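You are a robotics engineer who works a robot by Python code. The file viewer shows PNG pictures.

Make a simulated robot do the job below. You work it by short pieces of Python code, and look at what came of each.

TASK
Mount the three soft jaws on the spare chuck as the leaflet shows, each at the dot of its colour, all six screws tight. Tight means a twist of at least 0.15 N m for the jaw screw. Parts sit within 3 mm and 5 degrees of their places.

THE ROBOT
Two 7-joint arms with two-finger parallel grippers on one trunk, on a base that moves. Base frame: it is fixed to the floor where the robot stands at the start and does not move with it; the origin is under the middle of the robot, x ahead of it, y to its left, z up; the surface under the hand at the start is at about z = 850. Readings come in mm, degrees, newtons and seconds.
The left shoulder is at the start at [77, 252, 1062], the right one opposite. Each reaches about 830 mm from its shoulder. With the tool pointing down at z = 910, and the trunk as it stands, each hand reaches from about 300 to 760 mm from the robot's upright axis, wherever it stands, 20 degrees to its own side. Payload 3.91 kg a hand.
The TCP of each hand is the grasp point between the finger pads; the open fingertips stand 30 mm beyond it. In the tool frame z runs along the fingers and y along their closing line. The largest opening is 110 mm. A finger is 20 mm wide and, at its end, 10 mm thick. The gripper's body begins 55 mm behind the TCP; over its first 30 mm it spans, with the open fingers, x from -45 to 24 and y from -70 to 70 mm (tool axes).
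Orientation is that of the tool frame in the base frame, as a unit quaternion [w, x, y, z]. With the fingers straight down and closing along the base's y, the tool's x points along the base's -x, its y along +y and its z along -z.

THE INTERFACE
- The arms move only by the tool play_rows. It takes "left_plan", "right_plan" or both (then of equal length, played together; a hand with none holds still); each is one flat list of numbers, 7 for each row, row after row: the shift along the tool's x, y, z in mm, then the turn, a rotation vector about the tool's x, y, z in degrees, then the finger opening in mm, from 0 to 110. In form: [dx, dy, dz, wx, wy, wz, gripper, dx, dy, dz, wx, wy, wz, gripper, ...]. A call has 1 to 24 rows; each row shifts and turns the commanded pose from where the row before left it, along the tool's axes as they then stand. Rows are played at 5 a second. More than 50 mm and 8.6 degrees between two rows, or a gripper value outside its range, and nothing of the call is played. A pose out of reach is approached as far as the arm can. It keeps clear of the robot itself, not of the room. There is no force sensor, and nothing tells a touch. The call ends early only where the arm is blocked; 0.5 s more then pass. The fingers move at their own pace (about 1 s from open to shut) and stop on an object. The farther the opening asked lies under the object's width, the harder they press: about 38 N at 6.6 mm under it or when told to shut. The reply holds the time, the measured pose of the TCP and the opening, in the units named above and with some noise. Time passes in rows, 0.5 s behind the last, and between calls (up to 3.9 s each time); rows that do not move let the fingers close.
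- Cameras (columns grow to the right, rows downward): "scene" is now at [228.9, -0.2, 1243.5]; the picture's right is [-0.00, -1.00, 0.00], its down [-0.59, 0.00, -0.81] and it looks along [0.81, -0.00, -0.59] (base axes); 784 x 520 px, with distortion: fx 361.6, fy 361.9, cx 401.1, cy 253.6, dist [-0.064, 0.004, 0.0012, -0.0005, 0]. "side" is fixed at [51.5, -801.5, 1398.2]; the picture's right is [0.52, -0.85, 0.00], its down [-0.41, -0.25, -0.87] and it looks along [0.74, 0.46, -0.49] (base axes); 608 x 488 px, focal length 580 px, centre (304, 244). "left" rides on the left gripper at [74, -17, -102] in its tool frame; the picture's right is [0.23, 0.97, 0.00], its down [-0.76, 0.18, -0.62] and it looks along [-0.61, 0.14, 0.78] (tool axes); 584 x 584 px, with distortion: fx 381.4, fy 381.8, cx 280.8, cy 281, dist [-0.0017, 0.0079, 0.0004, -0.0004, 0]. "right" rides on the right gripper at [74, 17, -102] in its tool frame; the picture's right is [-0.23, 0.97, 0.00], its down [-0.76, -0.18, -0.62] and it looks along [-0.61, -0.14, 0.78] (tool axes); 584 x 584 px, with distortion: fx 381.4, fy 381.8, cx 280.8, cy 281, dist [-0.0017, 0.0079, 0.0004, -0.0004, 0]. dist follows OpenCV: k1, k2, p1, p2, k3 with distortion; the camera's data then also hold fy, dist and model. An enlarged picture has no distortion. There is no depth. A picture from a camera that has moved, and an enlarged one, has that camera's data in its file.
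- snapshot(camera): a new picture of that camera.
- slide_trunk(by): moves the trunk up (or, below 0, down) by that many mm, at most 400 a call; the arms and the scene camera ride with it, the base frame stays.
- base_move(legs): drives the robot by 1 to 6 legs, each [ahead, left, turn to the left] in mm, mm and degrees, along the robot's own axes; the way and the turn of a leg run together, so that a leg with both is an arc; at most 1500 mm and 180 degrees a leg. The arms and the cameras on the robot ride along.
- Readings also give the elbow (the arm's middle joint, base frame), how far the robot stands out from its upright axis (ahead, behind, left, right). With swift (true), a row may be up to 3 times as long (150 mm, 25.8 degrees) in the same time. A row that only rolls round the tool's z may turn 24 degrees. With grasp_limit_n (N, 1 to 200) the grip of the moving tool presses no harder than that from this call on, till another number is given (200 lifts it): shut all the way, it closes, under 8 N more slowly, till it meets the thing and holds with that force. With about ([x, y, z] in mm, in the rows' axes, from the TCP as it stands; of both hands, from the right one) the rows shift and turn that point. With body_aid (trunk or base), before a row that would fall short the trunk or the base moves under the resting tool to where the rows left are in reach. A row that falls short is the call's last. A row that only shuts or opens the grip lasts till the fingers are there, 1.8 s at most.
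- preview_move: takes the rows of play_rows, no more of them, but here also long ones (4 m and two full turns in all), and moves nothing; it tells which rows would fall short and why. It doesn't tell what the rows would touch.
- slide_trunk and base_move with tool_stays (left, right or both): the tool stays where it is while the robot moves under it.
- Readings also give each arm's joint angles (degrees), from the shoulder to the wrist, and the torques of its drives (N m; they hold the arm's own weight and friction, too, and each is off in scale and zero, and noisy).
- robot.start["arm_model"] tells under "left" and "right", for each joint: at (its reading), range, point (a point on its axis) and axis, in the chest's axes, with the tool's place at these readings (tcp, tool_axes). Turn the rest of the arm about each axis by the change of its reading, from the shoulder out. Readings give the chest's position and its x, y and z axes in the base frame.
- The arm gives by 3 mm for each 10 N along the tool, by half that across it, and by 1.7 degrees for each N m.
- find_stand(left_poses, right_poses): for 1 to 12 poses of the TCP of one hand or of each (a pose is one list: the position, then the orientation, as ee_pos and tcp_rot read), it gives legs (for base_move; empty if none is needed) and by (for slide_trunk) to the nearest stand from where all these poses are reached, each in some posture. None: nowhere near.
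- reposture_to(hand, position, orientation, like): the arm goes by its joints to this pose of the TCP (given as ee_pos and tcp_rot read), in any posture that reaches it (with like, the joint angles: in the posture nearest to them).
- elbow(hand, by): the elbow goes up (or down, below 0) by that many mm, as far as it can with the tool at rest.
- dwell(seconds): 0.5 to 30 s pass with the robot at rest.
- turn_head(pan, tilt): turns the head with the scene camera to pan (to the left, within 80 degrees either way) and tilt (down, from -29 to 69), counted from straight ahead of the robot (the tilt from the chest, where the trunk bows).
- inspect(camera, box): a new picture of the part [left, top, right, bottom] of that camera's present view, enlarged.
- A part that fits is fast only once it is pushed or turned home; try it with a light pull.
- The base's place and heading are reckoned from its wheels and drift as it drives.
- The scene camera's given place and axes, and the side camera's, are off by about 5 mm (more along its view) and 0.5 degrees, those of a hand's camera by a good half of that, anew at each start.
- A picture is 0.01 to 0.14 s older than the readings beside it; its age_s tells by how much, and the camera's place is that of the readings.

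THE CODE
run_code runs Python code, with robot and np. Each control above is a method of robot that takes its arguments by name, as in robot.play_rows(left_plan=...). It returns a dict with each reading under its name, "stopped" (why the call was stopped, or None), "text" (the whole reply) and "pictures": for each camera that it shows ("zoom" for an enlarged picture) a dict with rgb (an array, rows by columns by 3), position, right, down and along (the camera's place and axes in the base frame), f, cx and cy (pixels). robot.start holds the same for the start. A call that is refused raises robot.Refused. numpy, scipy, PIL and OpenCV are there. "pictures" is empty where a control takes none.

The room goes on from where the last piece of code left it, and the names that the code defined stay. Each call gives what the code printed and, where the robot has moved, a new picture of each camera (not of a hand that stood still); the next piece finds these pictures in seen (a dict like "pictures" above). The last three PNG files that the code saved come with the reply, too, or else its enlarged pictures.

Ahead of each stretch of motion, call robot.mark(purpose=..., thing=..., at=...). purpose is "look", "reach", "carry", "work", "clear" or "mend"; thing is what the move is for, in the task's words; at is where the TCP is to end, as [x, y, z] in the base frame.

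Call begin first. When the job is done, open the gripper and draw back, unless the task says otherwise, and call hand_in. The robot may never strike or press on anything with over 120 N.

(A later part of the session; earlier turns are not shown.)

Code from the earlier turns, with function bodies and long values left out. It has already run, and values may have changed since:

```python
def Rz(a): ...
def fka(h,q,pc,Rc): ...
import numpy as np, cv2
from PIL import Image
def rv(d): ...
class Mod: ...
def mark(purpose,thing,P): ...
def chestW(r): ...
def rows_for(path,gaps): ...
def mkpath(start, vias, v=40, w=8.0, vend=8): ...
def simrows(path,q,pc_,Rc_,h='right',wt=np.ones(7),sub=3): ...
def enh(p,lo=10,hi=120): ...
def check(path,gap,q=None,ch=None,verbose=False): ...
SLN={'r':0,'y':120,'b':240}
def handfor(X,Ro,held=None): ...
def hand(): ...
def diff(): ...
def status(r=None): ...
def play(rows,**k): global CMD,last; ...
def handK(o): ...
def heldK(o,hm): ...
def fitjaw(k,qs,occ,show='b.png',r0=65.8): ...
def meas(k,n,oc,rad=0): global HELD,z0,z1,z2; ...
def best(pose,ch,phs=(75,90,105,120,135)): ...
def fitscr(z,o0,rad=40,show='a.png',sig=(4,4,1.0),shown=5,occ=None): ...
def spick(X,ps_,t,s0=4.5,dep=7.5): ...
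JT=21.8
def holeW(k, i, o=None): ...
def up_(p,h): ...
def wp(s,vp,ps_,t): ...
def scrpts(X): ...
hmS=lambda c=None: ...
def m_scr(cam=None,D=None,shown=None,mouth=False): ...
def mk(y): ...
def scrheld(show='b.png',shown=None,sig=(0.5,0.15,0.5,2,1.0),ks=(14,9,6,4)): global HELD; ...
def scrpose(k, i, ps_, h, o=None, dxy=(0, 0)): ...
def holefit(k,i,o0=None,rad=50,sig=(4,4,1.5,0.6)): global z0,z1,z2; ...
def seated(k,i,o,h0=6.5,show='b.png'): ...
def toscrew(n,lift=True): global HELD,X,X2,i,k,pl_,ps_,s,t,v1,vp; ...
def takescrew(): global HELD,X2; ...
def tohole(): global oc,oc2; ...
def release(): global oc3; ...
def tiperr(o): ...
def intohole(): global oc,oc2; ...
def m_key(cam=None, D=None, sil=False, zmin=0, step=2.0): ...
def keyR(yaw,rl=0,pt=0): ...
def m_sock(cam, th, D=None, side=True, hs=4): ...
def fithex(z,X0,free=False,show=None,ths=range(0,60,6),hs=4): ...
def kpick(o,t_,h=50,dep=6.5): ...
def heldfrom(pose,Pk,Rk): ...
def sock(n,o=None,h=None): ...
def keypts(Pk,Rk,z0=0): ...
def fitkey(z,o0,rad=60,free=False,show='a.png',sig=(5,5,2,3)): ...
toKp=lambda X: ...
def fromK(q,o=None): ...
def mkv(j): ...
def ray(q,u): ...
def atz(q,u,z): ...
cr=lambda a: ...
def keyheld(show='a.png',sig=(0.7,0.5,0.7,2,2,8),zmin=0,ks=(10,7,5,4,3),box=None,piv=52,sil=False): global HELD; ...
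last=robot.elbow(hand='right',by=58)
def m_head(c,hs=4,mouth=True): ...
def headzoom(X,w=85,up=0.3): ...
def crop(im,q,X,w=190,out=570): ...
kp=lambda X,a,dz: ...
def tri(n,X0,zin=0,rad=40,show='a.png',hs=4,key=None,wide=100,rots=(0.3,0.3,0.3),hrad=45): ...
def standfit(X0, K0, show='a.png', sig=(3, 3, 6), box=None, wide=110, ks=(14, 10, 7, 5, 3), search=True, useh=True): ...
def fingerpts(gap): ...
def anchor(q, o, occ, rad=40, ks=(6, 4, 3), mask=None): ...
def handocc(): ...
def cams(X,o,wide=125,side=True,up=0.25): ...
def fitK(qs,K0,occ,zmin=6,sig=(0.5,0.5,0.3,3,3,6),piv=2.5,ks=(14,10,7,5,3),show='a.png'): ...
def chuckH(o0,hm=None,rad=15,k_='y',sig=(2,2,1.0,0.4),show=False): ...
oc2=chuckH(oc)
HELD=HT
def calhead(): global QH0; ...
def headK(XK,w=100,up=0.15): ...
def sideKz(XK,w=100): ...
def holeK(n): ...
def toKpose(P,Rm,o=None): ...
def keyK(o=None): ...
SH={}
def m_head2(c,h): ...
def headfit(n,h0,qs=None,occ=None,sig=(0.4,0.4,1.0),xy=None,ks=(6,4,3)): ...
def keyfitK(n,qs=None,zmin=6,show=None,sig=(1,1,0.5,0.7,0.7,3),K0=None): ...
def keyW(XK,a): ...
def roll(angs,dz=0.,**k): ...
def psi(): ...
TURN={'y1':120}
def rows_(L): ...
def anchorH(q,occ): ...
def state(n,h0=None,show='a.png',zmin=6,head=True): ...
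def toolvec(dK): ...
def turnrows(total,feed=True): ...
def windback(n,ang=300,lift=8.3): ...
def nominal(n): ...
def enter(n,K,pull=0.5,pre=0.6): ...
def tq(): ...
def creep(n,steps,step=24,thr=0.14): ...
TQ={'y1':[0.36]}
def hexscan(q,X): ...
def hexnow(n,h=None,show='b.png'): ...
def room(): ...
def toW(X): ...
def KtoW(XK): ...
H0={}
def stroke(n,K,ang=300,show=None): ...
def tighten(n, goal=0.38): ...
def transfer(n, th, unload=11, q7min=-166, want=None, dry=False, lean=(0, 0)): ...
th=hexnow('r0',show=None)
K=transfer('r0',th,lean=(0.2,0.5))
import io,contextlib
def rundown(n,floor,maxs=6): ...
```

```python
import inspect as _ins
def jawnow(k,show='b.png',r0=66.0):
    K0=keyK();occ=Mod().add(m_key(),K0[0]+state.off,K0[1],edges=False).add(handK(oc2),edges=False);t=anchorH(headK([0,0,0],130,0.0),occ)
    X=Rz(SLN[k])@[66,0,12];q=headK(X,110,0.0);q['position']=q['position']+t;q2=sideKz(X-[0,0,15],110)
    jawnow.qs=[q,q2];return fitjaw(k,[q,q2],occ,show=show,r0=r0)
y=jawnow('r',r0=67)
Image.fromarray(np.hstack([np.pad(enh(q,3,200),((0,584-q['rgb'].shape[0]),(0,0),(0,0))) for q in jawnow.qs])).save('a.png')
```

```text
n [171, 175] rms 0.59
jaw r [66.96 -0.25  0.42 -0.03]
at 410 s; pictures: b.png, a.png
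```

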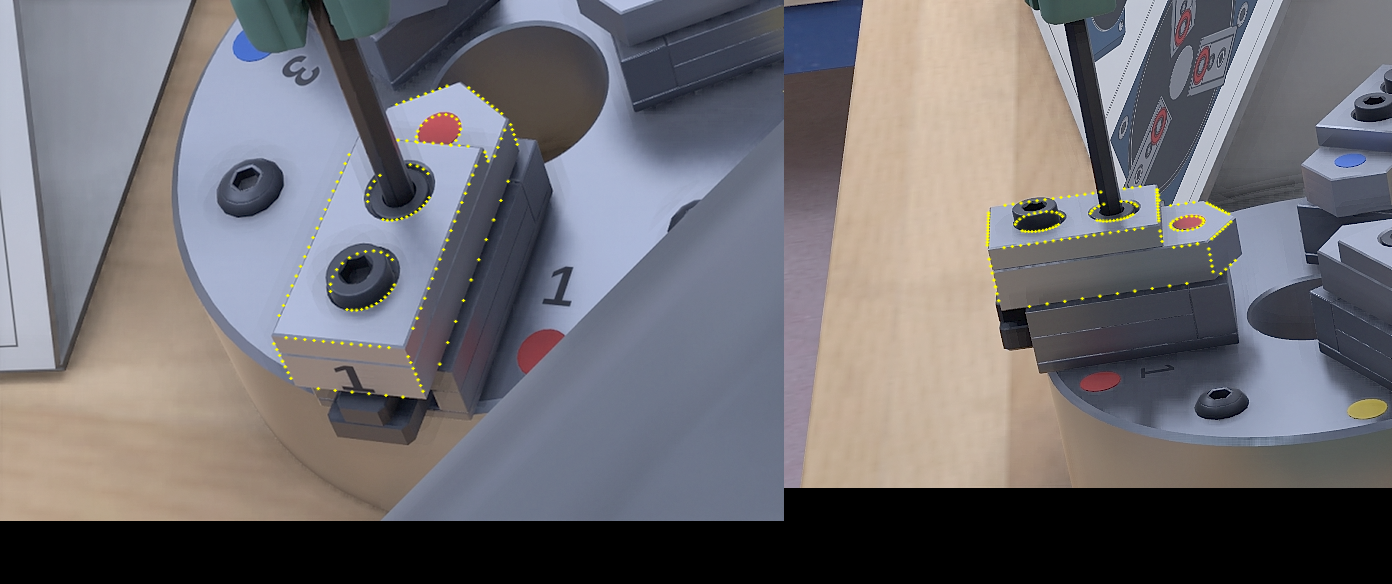

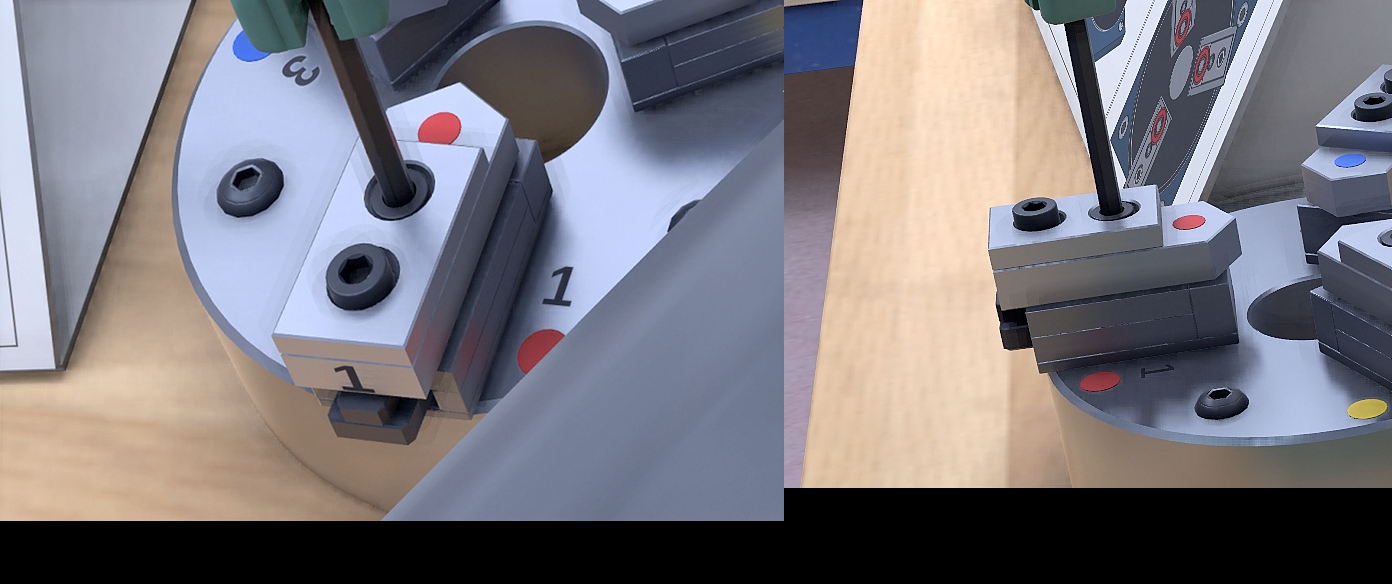

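```python
print(diff());status();print(last['right_joint angles'],last['right_joint torques']);print([k for k in last.keys()])
K,y=state('r0',0.2)
print(K[0],K[1][:,2],y)
```

```text
(array([-2.97, -3.49,  0.94]), array([-0.34, -0.36,  0.96]))
t 410.4 tip [ 480.6  379.5 1019. ] ytr [17.6 -0.3 -0.4] gap 5.2 q [81, 44, -68, 113, 81, -104, 107] phi 106 clr 153/134 read-cmd [-3.  -3.5  0.9] [-0.3 -0.4  1. ] 
[80.8, 44.3, -67.7, 112.9, 80.8, -103.7, 107.1] [18.51, 1.47, 5.75, 0.33, -0.3, 0.35, 0.43]
['stopped', 'text', 'clock', 'left_ee_pos', 'left_tcp_rot', 'left_finger_gap', 'left_joint angles', 'left_joint torques', 'left_elbow', 'right_ee_pos', 'right_tcp_rot', 'right_finger_gap', 'right_joint angles', 'right_joint torques', 'right_elbow', "right joints allow a turn about the tool's z of", 'trunk travel left (down, up)', 'robot x, y, heading', 'stands out', 'chest position', 'chest axes', 'head pan, tilt', 'pictures']
key vs commanded [ 1.27 -0.11  1.31 -0.75 -0.1   3.43] | tip - head [-0.1  -0.07 -4.87] lean [-0.29  0.23]
r0 r 56.61 lat 0.03  proud 0.18 sd [0.04 0.05 0.05]
   tip - head [-0.1  -0.07 -4.88] anchor [-0.03  0.56 -0.22] q7 107 torque7 0.43 gap 5.2 psi 17.6 t 410.4
[56.5  -0.04 17.1 ] [-0.01  0.    1.  ] [ 1.27 -0.11  1.31 -0.75 -0.1   3.43]
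at 410 s; pictures: a.png
```

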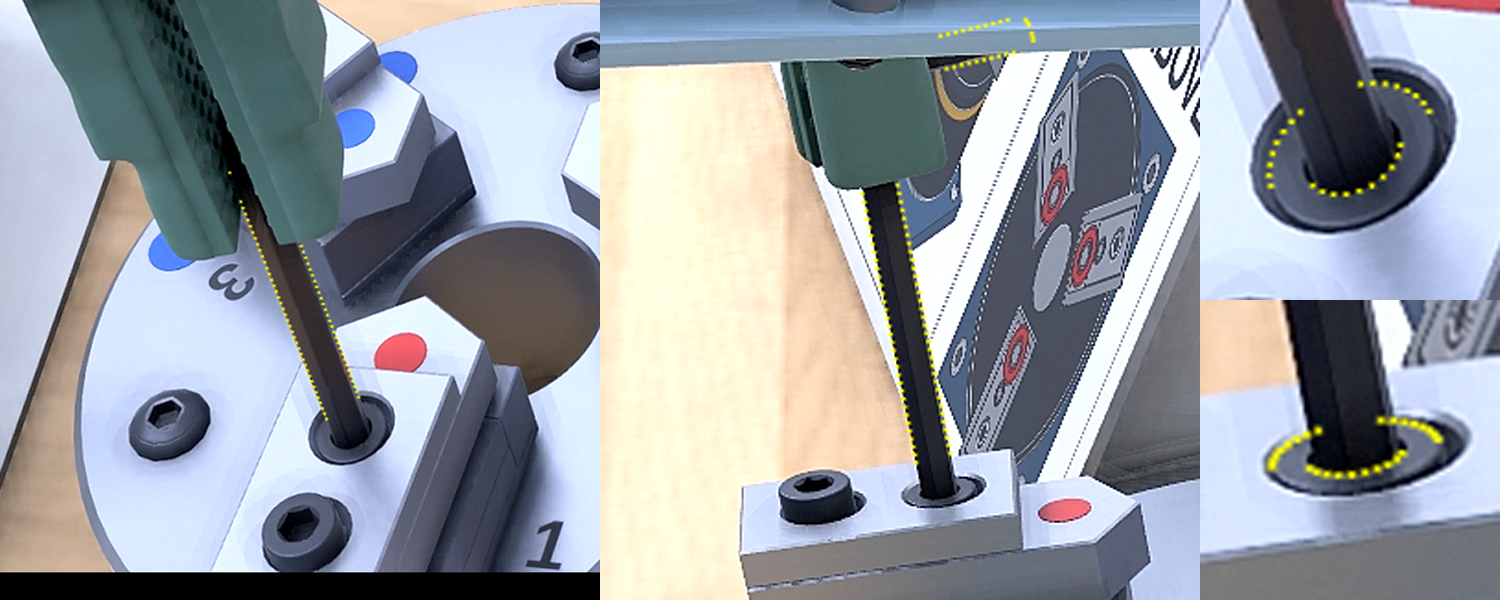

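```python
v=toolvec([-2.8,0,0]);v2=Rz(-60).T@v
mark('mend','T-nut',hand()[0]+Rz(oc2[3])@[-2.8,0,0])
ok=play([np.r_[0,0,0,0,0,-16,0],np.r_[0,0,0,0,0,-22,0],np.r_[0,0,0,0,0,-22,0],np.r_[v2/2,0,0,0,0],np.r_[v2/2,0,0,0,0]]);status()
K,y=state('r0',0.3);print(tq())
```

```text
t 411.6 tip [ 483.4  379.5 1019. ] ytr [77.6 -0.5  0.1] gap 5.3 q [83, 45, -70, 113, 82, -102, 47] phi 104 clr 154/131 read-cmd [-2.  -2.3  1.2] [-0.1  0.1  0.5] 
key vs commanded [ 2.7  -0.27  0.01 -0.58 -0.07 -3.45] | tip - head [-1.47 -0.22 -6.18] lean [-0.28  0.09]
r0 r 55.21 lat 0.23  proud 0.23 sd [0.04 0.05 0.05]
   tip - head [-0.07 -0.42 -6.23] anchor [ 0.15  0.05 -0.13] q7 47 torque7 -0.12 gap 5.3 psi 77.6 t 411.6
-0.12
at 412 s; pictures: scene, right, side, a.png
```

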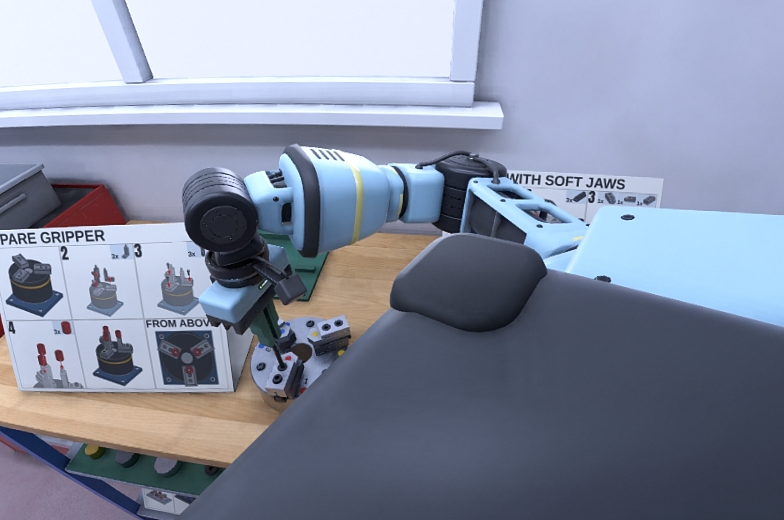

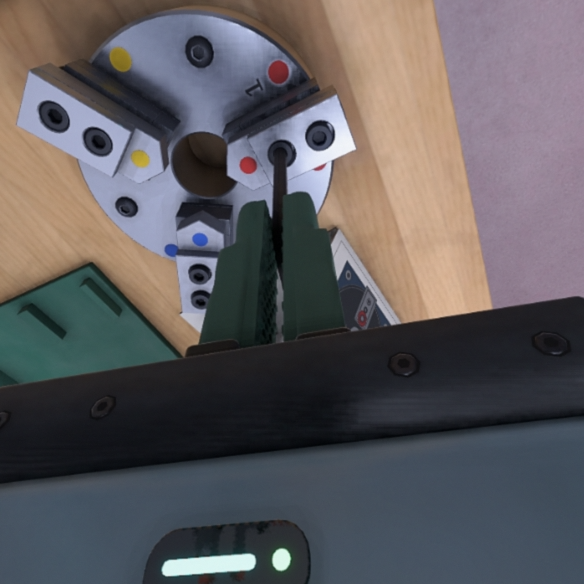

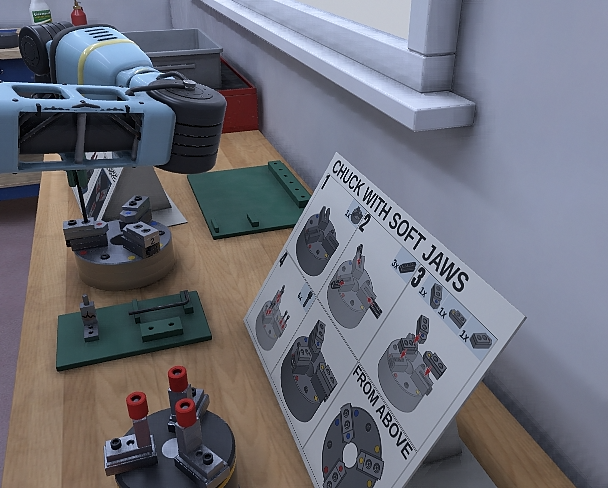

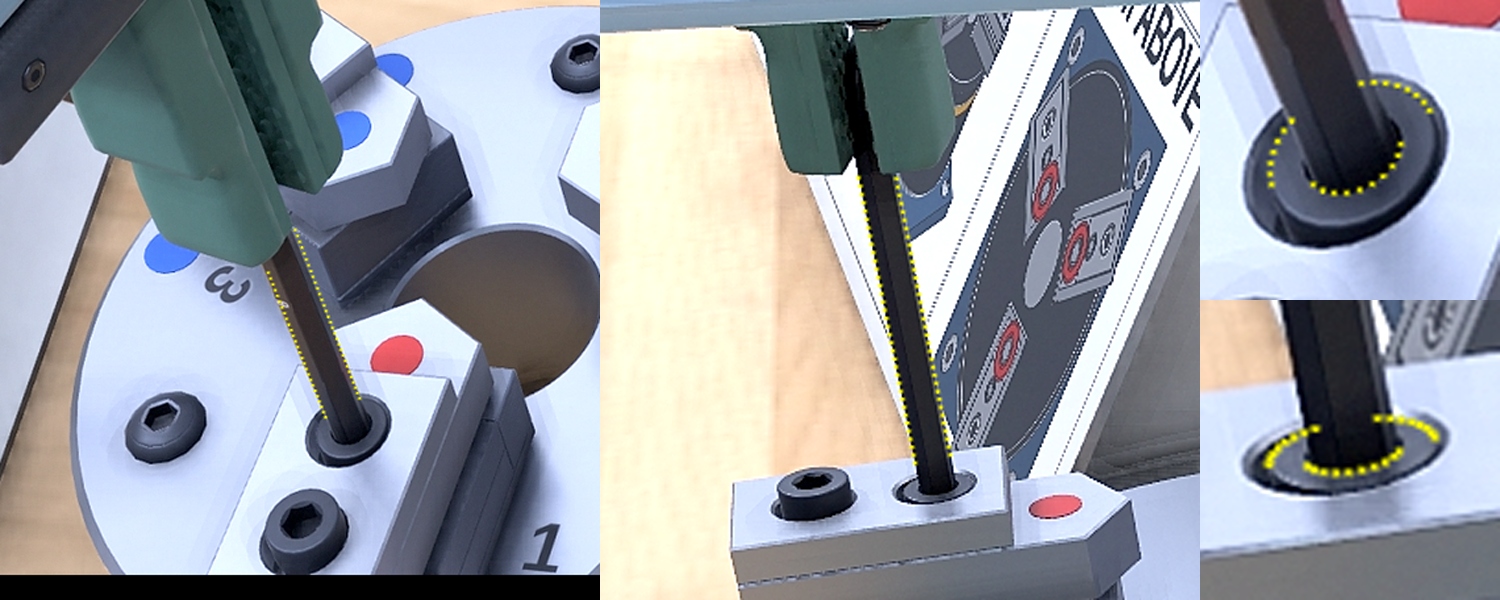

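```python
mark('work','jaw screw',hand()[0])
TURN['r0']-=60
rows_([(0,22),(0,22)]);TURN['r0']+=44;print(tq())
if tq()<0.1: creep('r0',3,step=15,thr=0.1)
print(tighten('r0',0.42));status();K,y=state('r0',0.2);print(TQ,TURN)
```

```text
0.2
  turned 1461 torque7 0.46 gap 5.7 read-cmd turn [-0.1 -0.4  1.2]
True
t 413.0 tip [ 483.4  379.5 1018.9] ytr [15.6 -0.3 -0.4] gap 5.7 q [81, 45, -68, 113, 81, -104, 108] phi 105 clr 150/132 read-cmd [-2.6 -3.7 -0.6] [-0.1 -0.4  1.2] 
key vs commanded [ 2.37 -0.11  1.06 -0.91 -0.62  4.3 ] | tip - head [-0.41 -0.26 -5.21] lean [-0.82  0.37]
r0 r 54.90 lat 0.14  proud 0.26 sd [0.04 0.05 0.06]
   tip - head [-0.1  -0.17 -5.24] anchor [ 0.1   0.04 -0.09] q7 108 torque7 0.46 gap 5.7 psi 15.6 t 413.0
{'y1': [0.36], 'y0': [0.45], 'r0': [0.43, 0.46]} {'y1': 1464, 'y0': 1457, 'r0': 1461}
at 413 s; pictures: scene, right, side, a.png
```

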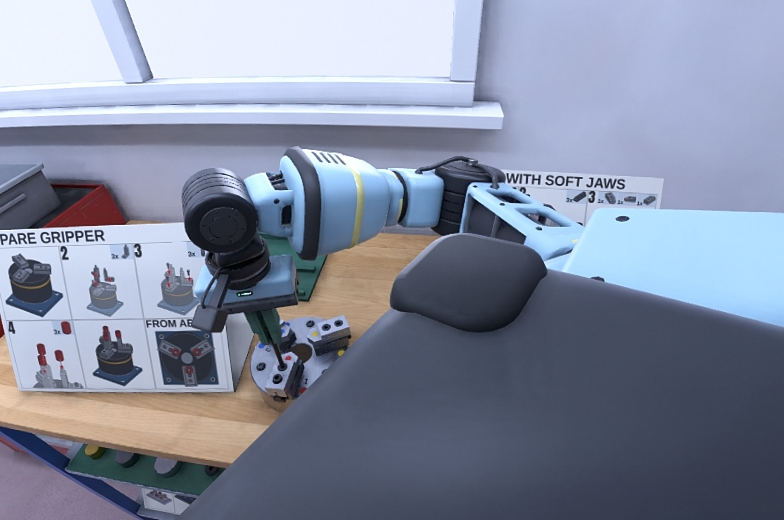

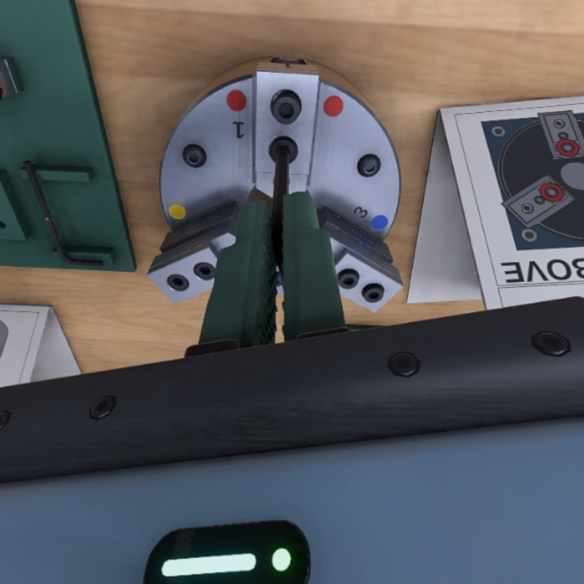

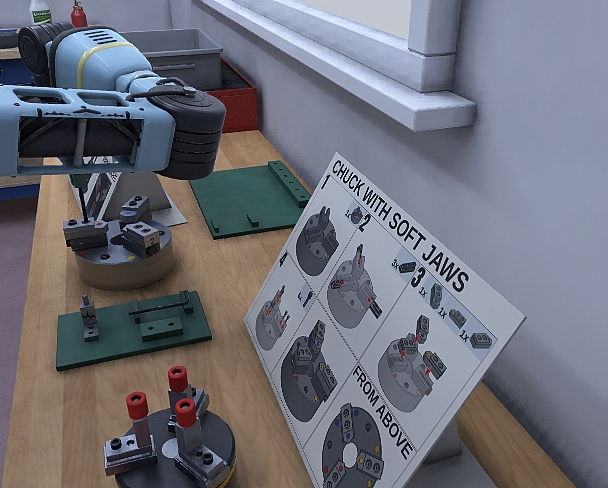

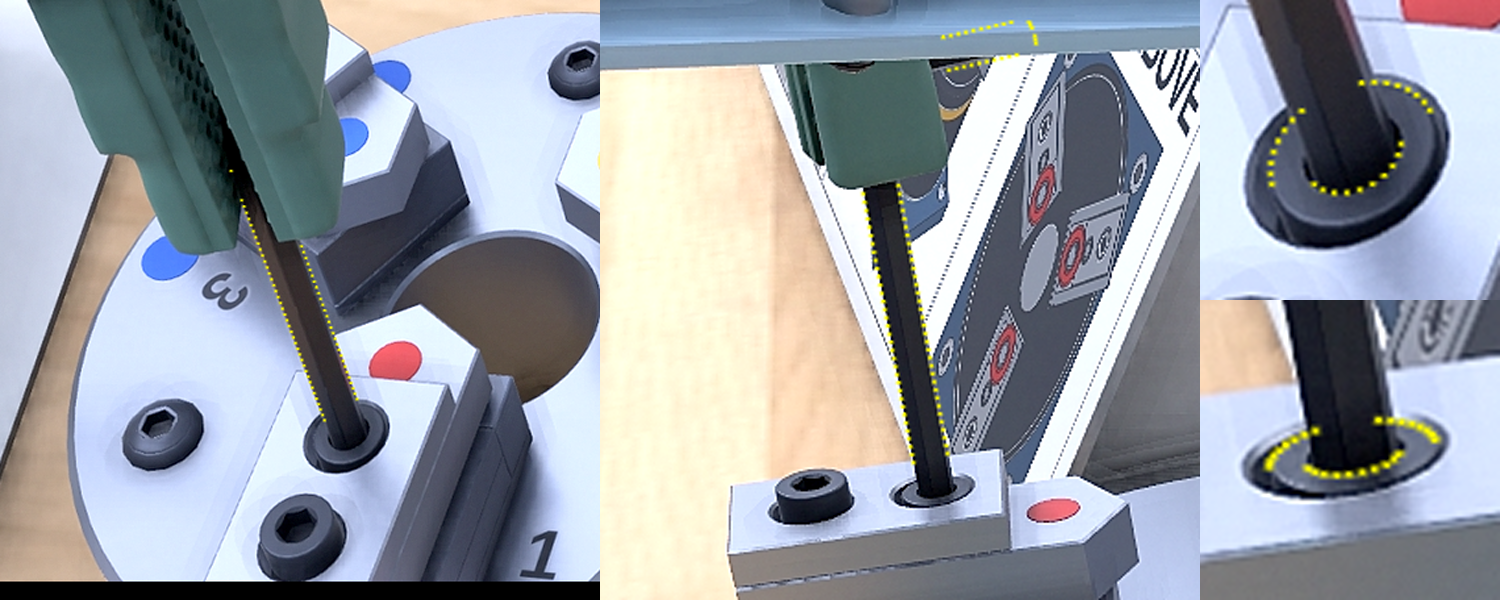

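```python
th=hexnow('r1',h=4.5,show='b.png');print(SH['r1'])
path=transfer('r1',th,dry=True)
```

```text
r1 r 76.88 lat -0.26  proud 5.10 sd [0.03 0.04 0.04]
r1 hex corner at 51.9 (head cam, contrast 0.34), 52.0 (side cam, 0.20)
[76.88 -0.26 26.9 ]
[ 483.  380. 1023.] [  82   45  -68  112   81 -103  101] phi 105 [  12.  152.  133. 1097.  148.   -0.]
[ 483.  380. 1031.] [  83   45  -67  112   82 -104   98] phi 106 [  11.  154.  136. 1106.  150.   -0.]
[ 477.  380. 1034.] [  83   44  -68  113   83 -104   91] phi 105 [  11.  155.  142. 1109.  154.   -0.]
[ 465.  380. 1034.] [  83   43  -68  114   83 -104   85] phi 105 [  11.  157.  152. 1109.  160.   -0.]
[ 459.  380. 1034.] [  84   42  -69  114   83 -104   78] phi 105 [  11.  158.  155. 1109.  164.   -0.]
[ 459.  380. 1034.] [  84   43  -69  114   83 -104   56] phi 105 [  11.  159.  154. 1109.  164.   -0.]
[ 459.  380. 1034.] [  85   43  -70  114   84 -103   34] phi 104 [  12.  160.  144. 1109.  164.   -0.]
[ 459.  380. 1034.] [  85   43  -71  114   84 -103   12] phi 104 [  12.  160.  141. 1109.  164.   -0.]
[ 459.  380. 1034.] [  86   43  -71  114   84 -102   -9] phi 103 [  13.  161.  144. 1109.  164.   -0.]
[ 459.  380. 1034.] [  86   43  -72  114   85 -102  -31] phi 103 [  13.  161.  141. 1109.  164.   -0.]
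[ 459.  380. 1034.] [  87   43  -73  114   85 -102  -53] phi 102 [  13.  162.  149. 1109.  164.   -0.]
[ 459.  380. 1034.] [  87   43  -73  114   85 -101  -75] phi 102 [  14.  163.  128. 1109.  164.   -0.]
[ 459.  380. 1034.] [  88   43  -74  114   85 -101  -96] phi 101 [  14.  163.  123. 1109.  164.   -0.]
[ 459.  380. 1034.] [  88   43  -74  114   85 -101 -118] phi 101 [  14.  164.  119. 1109.  164.   -0.]
[ 459.  380. 1034.] [  89   44  -75  114   86 -100 -140] phi 101 [  15.  164.  138. 1109.  164.   -0.]
[ 459.  380. 1034.] [  89   44  -75  114   86 -100 -162] phi 100 [  10.  165.  140. 1109.  164.   -0.]
[ 459.  380. 1033.] [  89   44  -75  114   86 -100 -162] phi 100 [  10.  164.  140. 1108.  163.   -0.]
plan: rows 17 margin 10 arm 152 hand 119 lowest 1097 tip 147 err -0.0 q end [89, 44, -75, 114, 86, -100, -162] phi 100
[[  0.   -0.   -3.8   0.   -0.   -8.5   0. ]
 [  0.1  -0.1  -8.2   0.   -0.   -2.5   0. ]
 [  5.7   2.8  -3.    0.   -0.   -8.5   0. ]
 [  9.6   6.8   0.    0.   -0.   -8.5   0. ]
 [  4.6   4.4   0.    0.   -0.   -8.5   0. ]
 [  0.    0.    0.    0.   -0.  -21.8   0. ]
 [  0.    0.    0.    0.    0.  -21.8   0. ]
 [  0.    0.    0.    0.    0.  -21.8   0. ]
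 [  0.    0.    0.    0.    0.  -21.8   0. ]
 [  0.    0.    0.    0.    0.  -21.8   0. ]
 [  0.    0.    0.   -0.    0.  -21.8   0. ]
 [  0.    0.    0.   -0.    0.  -21.8   0. ]
 [  0.    0.    0.   -0.    0.  -21.8   0. ]
 [  0.    0.    0.   -0.    0.  -21.8   0. ]
 [  0.    0.    0.   -0.   -0.  -21.8   0. ]
 [  0.    0.    0.   -0.   -0.  -21.8   0. ]
 [  0.    0.    0.9   0.    0.    0.    0. ]]
at 413 s; pictures: b.png
```

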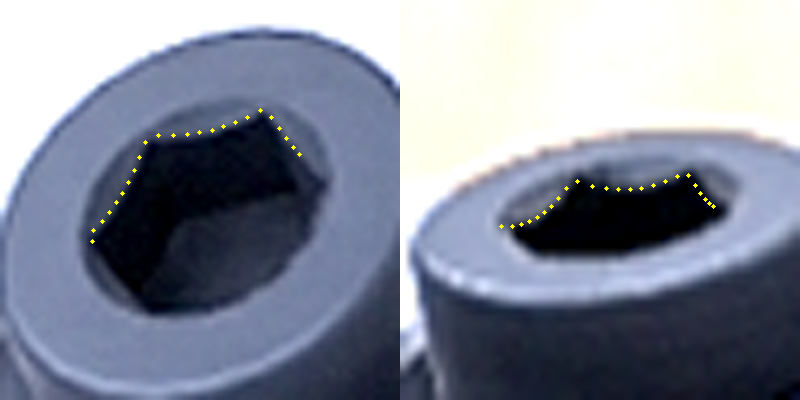

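```python
K=transfer('r1',th)
e0=last['right_elbow'];last=robot.elbow(hand='right',by=50);print(e0,last['right_elbow'],last['stopped']);status()
K,y=state('r1',zmin=0)
```

```text
plan: rows 17 margin 10 arm 152 hand 119 lowest 1097 tip 147 err -0.0 q end [89, 44, -75, 114, 86, -100, -162] phi 100
key vs commanded [-0.38 -2.21  0.   -1.75  0.63  2.15] | tip - head [-0.38 -2.21  3.  ] lean [0.42 1.26]
r1 r 76.77 lat -0.29  proud 5.12 sd [0.03 0.04 0.04]
   tip - head [-0.27 -2.19  2.98] anchor [-0.04  0.55 -0.21] q7 -162 torque7 -0.01 gap 5.2 psi -68.1 t 416.7
t 416.7 tip [ 459.   379.5 1033.1] ytr [-68.1   0.4  -0.4] gap 5.2 q [90, 44, -78, 115, 86, -98, -162] phi 98 clr 167/140 read-cmd [-2.3 -0.9 -0.5] [ 0.2 -0.1  0.3] 
[582.0, -281.8, 1211.4] [582.3, -291.5, 1258.8] None
t 417.8 tip [ 459.   379.5 1033.1] ytr [-68.1   0.4  -0.4] gap 5.2 q [102, 45, -92, 115, 91, -89, -161] phi 88 clr 186/140 read-cmd [-2.6 -1.1 -0.1] [ 0.2 -0.1  0.2] 
key vs commanded [ 0.24 -0.15  0.15 -1.84  0.62  2.29] | tip - head [-0.03 -2.33  3.14] lean [0.41 1.34]
r1 r 76.84 lat -0.32  proud 5.08 sd [0.04 0.05 0.05]
   tip - head [-0.09 -2.31  3.18] anchor [ 0.07  0.04 -0.06] q7 -161 torque7 -0.11 gap 5.2 psi -68.1 t 417.8
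at 418 s; pictures: scene, right, side, a.png
```

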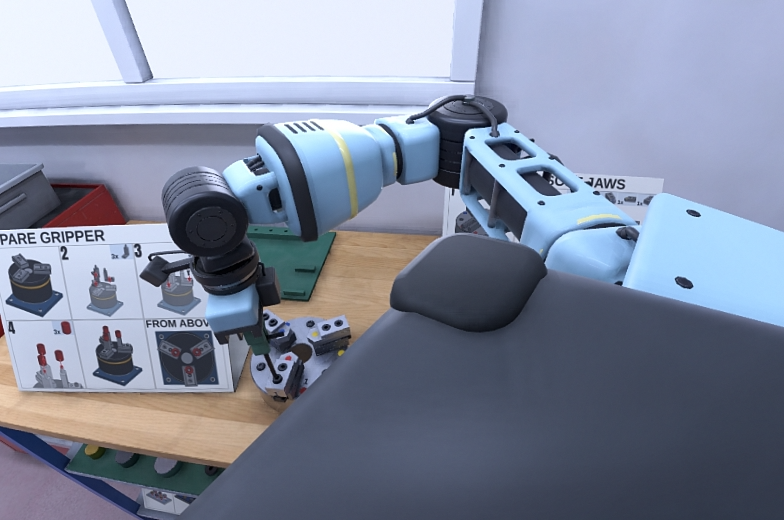

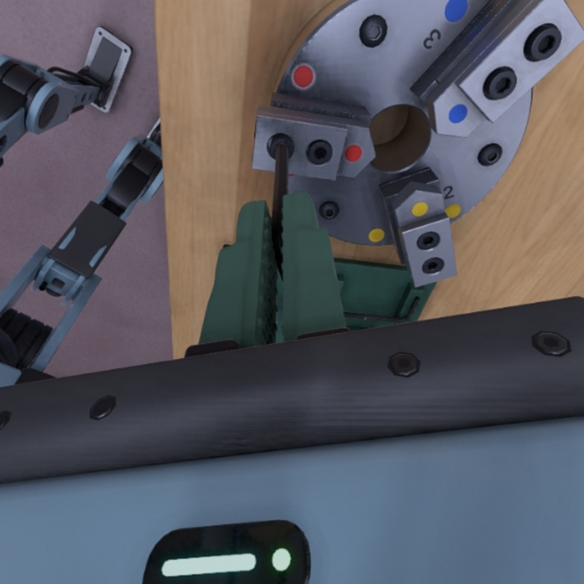

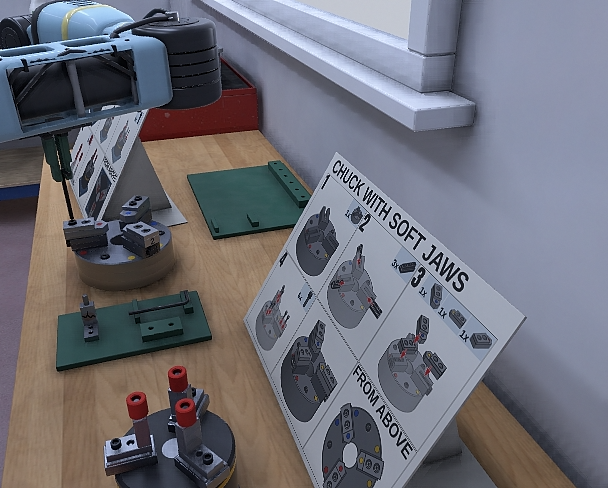

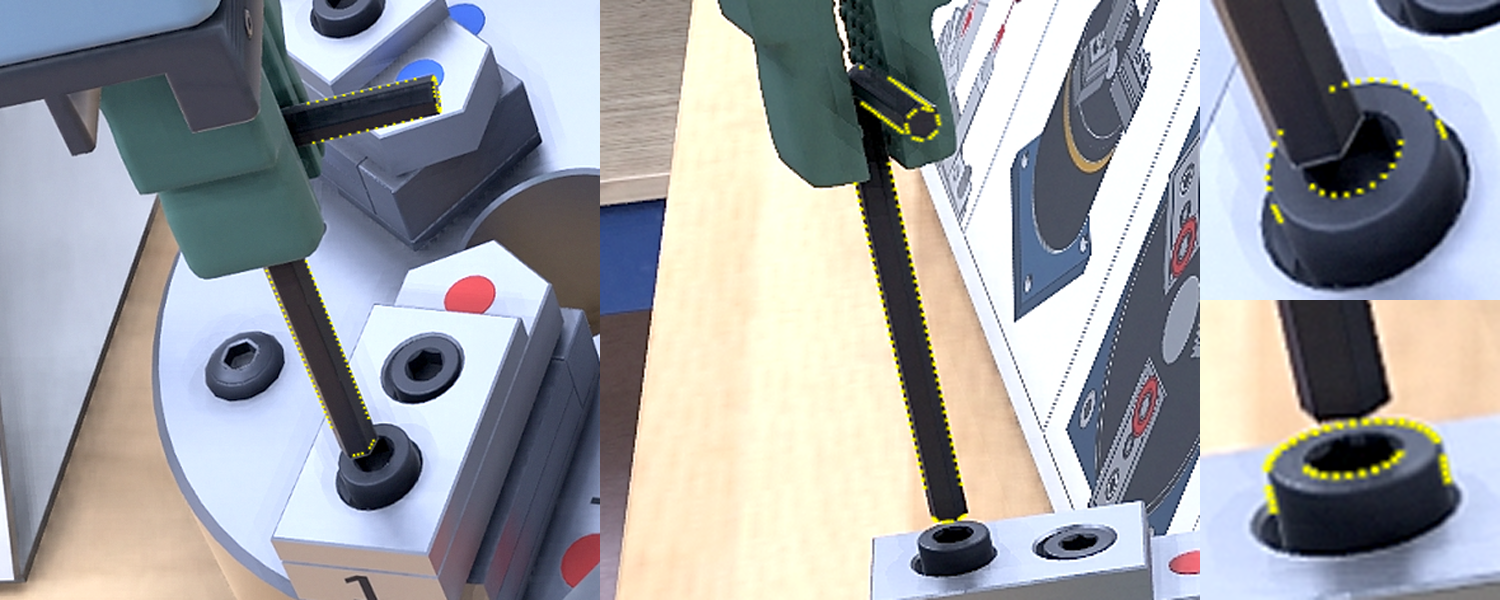

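```python
H_keep=HELD
y=keyheld(sil=True,piv=75,sig=(0.7,0.3,0.3,1,3,3));Hm=HELD;HELD=H_keep;print(Hm)
print(heldfrom(toKpose(*hand()),K[0]-np.array([-1.45,0.46,-1.56]),K[1]),state.off)
```

```text
n [63] rms 0.79
key shift [-0.21 -0.   -0.   -0.37 -2.3  -1.39] tip in hand [ -3.22  -0.53 103.33] axis [0.04, 0.007, -0.999] gap 5.2
(array([ -3.22,  -0.53, 103.33]), array([[-1.  , -0.02,  0.04],
       [-0.02,  1.  ,  0.01],
       [-0.04,  0.01, -1.  ]]))
(array([  2.16,   0.97, 103.23]), array([[-1.  ,  0.04, -0.03],
       [ 0.04,  1.  , -0.02],
       [ 0.03, -0.02, -1.  ]])) [-1.58 -1.9  -1.41]
at 418 s; pictures: a.png
```

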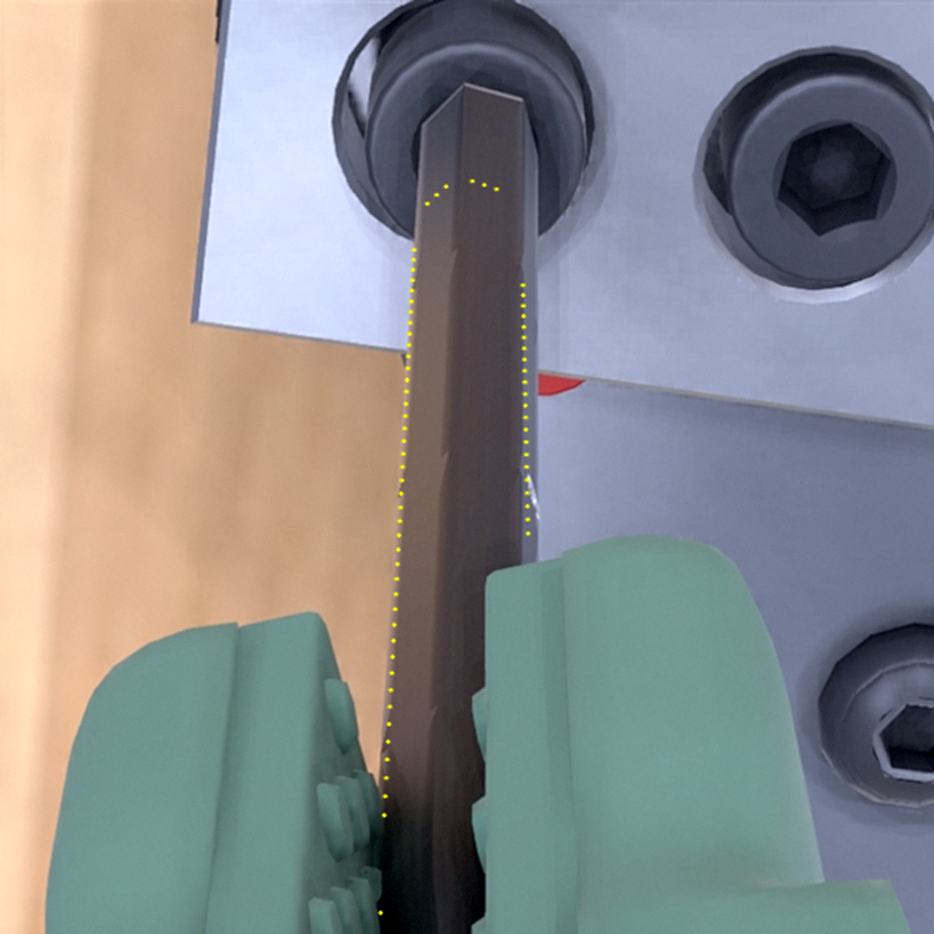

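```python
HELD=(np.array([2.2,0.0,103.3]),rv([0,1.6,0])@H_keep[1])
y=keyheld(sil=True,piv=75,sig=(0.7,0.3,0.3,1,3,3),ks=(8,5,4,3));Hm=HELD;HELD=H_keep;print(Hm)
```

```text
n [69] rms 0.86
key shift [-0.1   0.08  0.01  0.69 -0.13 -1.17] tip in hand [  1.91   0.99 103.31] axis [-0.025, -0.012, -1.0] gap 5.2
(array([  1.91,   0.99, 103.31]), array([[-1.  , -0.02, -0.03],
       [-0.02,  1.  , -0.01],
       [ 0.03, -0.01, -1.  ]]))
at 418 s; pictures: a.png
```

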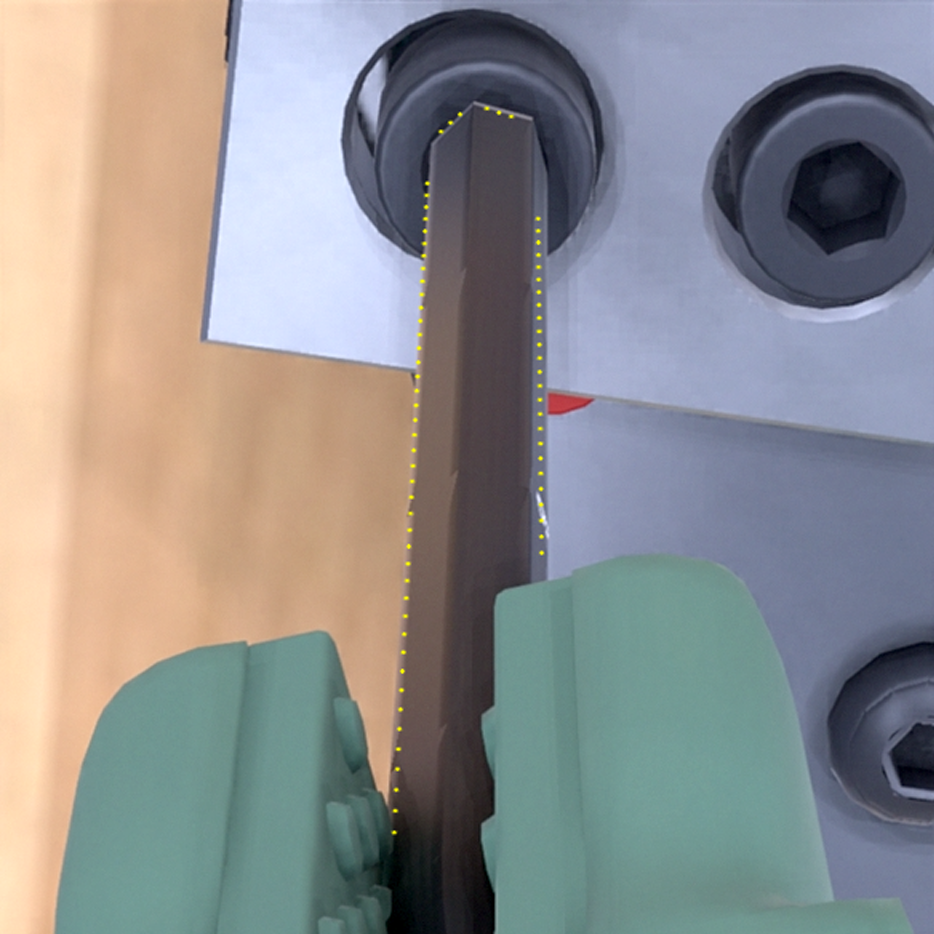

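```python
ECC=np.array([2.1,0.6,0.])
def enter(n,K,pull=0.5,pre=0.6):
    d=SH[n]-K[0];e=(nominal(n)-SH[n])*[1,1,0]*pull;h=-d[2]
    return [np.r_[toolvec([d[0],d[1],-(h-0.8)]),0,0,0,0],np.r_[toolvec([0,0,-3.2])+0*ECC,0,0,0,0],np.r_[toolvec(e+[0,0,-2.5-pre])+ECC,0,0,0,0]]
def eccnow(x0=None,show=None):
    global HELD
    keep=HELD;best=None
    x0=eccnow.x if x0 is None else x0
    HELD=(np.array([x0,0.6,103.3]),rv([0,np.degrees(x0/80),0])@keep[1])
    try: keyheld(sil=True,piv=75,sig=(0.7,0.3,0.3,1,3,3),ks=(12,8,5,4,3),show=show);Hm=HELD
    finally: HELD=keep
    eccnow.x=Hm[0][0];return Hm[0]
eccnow.x=2.0
mark('work','jaw screw',hand()[0]-[0,0,9])
print(room());stroke('r1',K,room(),show='a.png');status()
```

```text
320
key vs commanded [-0.17  2.15  0.74 -0.26  0.22  1.69] | tip - head [ 0.06  0.19 -5.91] lean [ 0.03 -0.25]
r1 r 76.81 lat -0.22  proud 3.95 sd [0.03 0.04 0.04]
   tip - head [ 0.09  0.09 -4.78] anchor [-0.13  0.68 -0.21] q7 166 torque7 -0.06 gap 5.2 psi -35.1 t 421.7
 == r1 turned 320 proud 3.95 start heights [5.06]
t 421.7 tip [ 458.7  379.2 1023.3] ytr [-35.1   0.1  -0.5] gap 5.2 q [101, 45, -92, 115, 90, -88, 166] phi 88 clr 183/137 read-cmd [-1.4 -2.7 -0. ] [ 0.3 -0.4  0.1]
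at 422 s; pictures: scene, right, side, a.png
```

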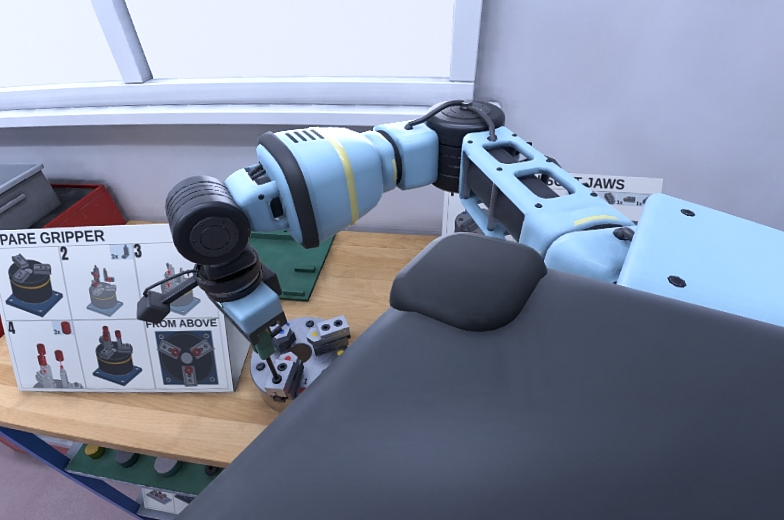

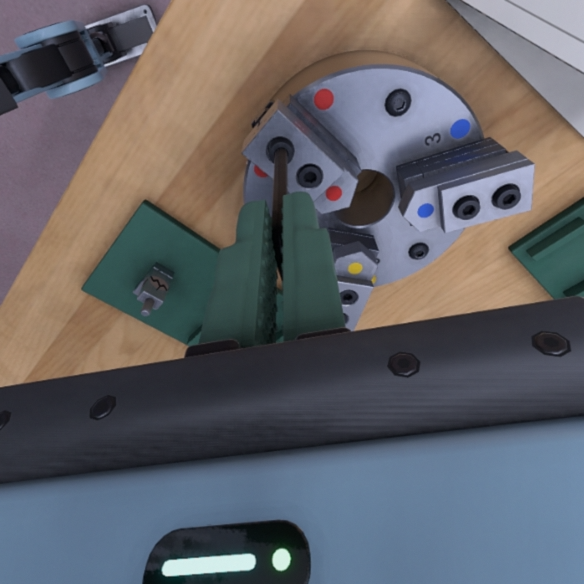

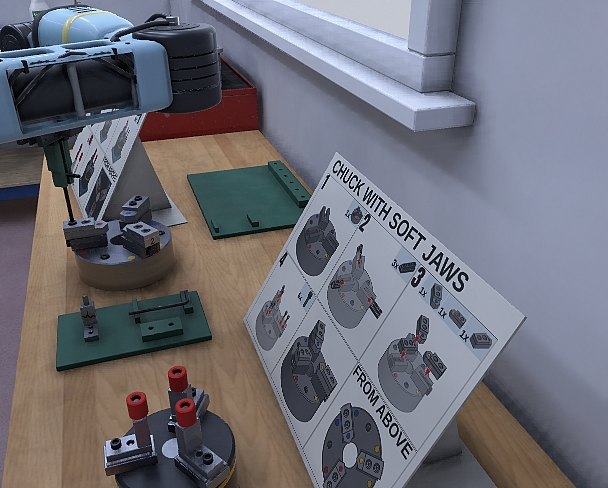

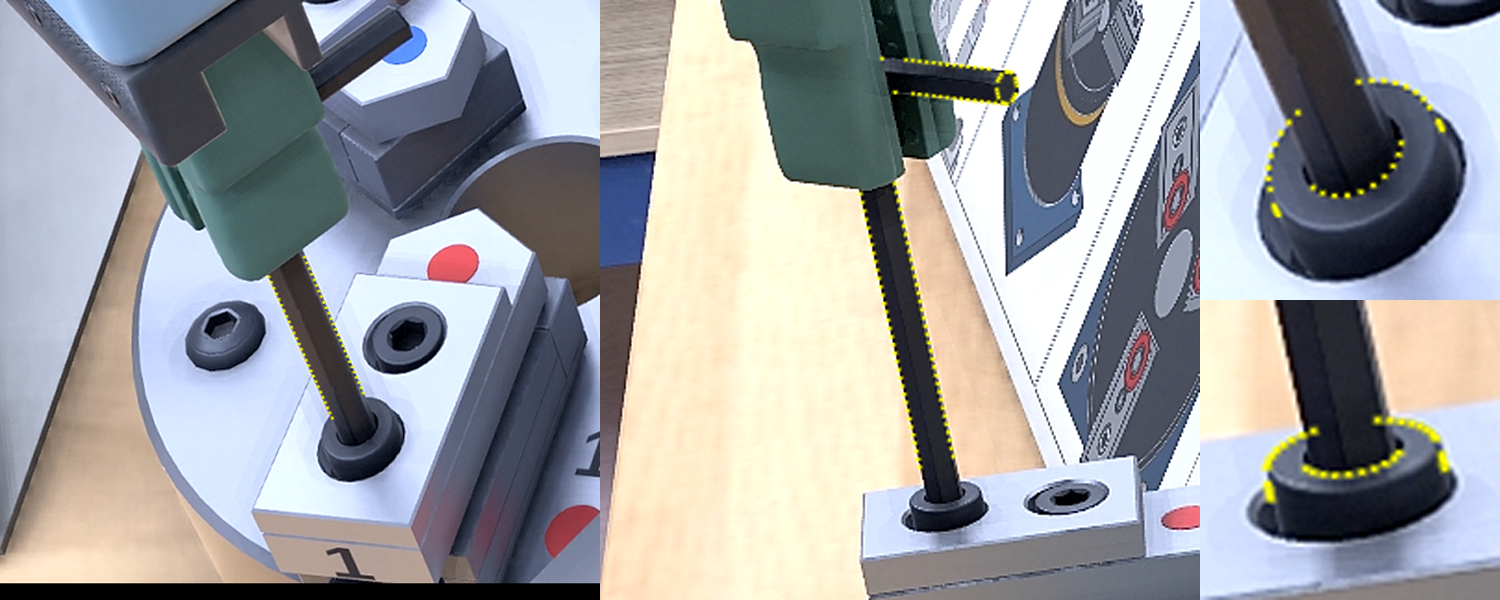

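```python
state.off=np.array([-1.6,0.2,-1.45])
K=windback('r1');print(eccnow(0.5,show='a.png'),state.off)
```

```text
key vs commanded [ 0.31  0.8  -0.52 -0.27  0.52  0.21] | tip - head [0.52 0.77 2.21] lean [ 0.32 -0.23]
r1 r 76.75 lat -0.19  proud 4.05 sd [0.03 0.04 0.04]
   tip - head [0.57 0.74 2.11] anchor [-0.02  0.7  -0.29] q7 -141 torque7 -0.08 gap 5.2 psi -88.1 t 425.2
n [75] rms 0.96
key shift [ 0.83 -0.4  -0.    0.46 -0.3   1.94] tip in hand [  0.95   0.81 103.29] axis [-0.001, -0.008, -1.0] gap 5.2
[  0.95   0.81 103.29] [-1.29  1.   -1.97]
at 425 s; pictures: scene, right, side, a.png
```

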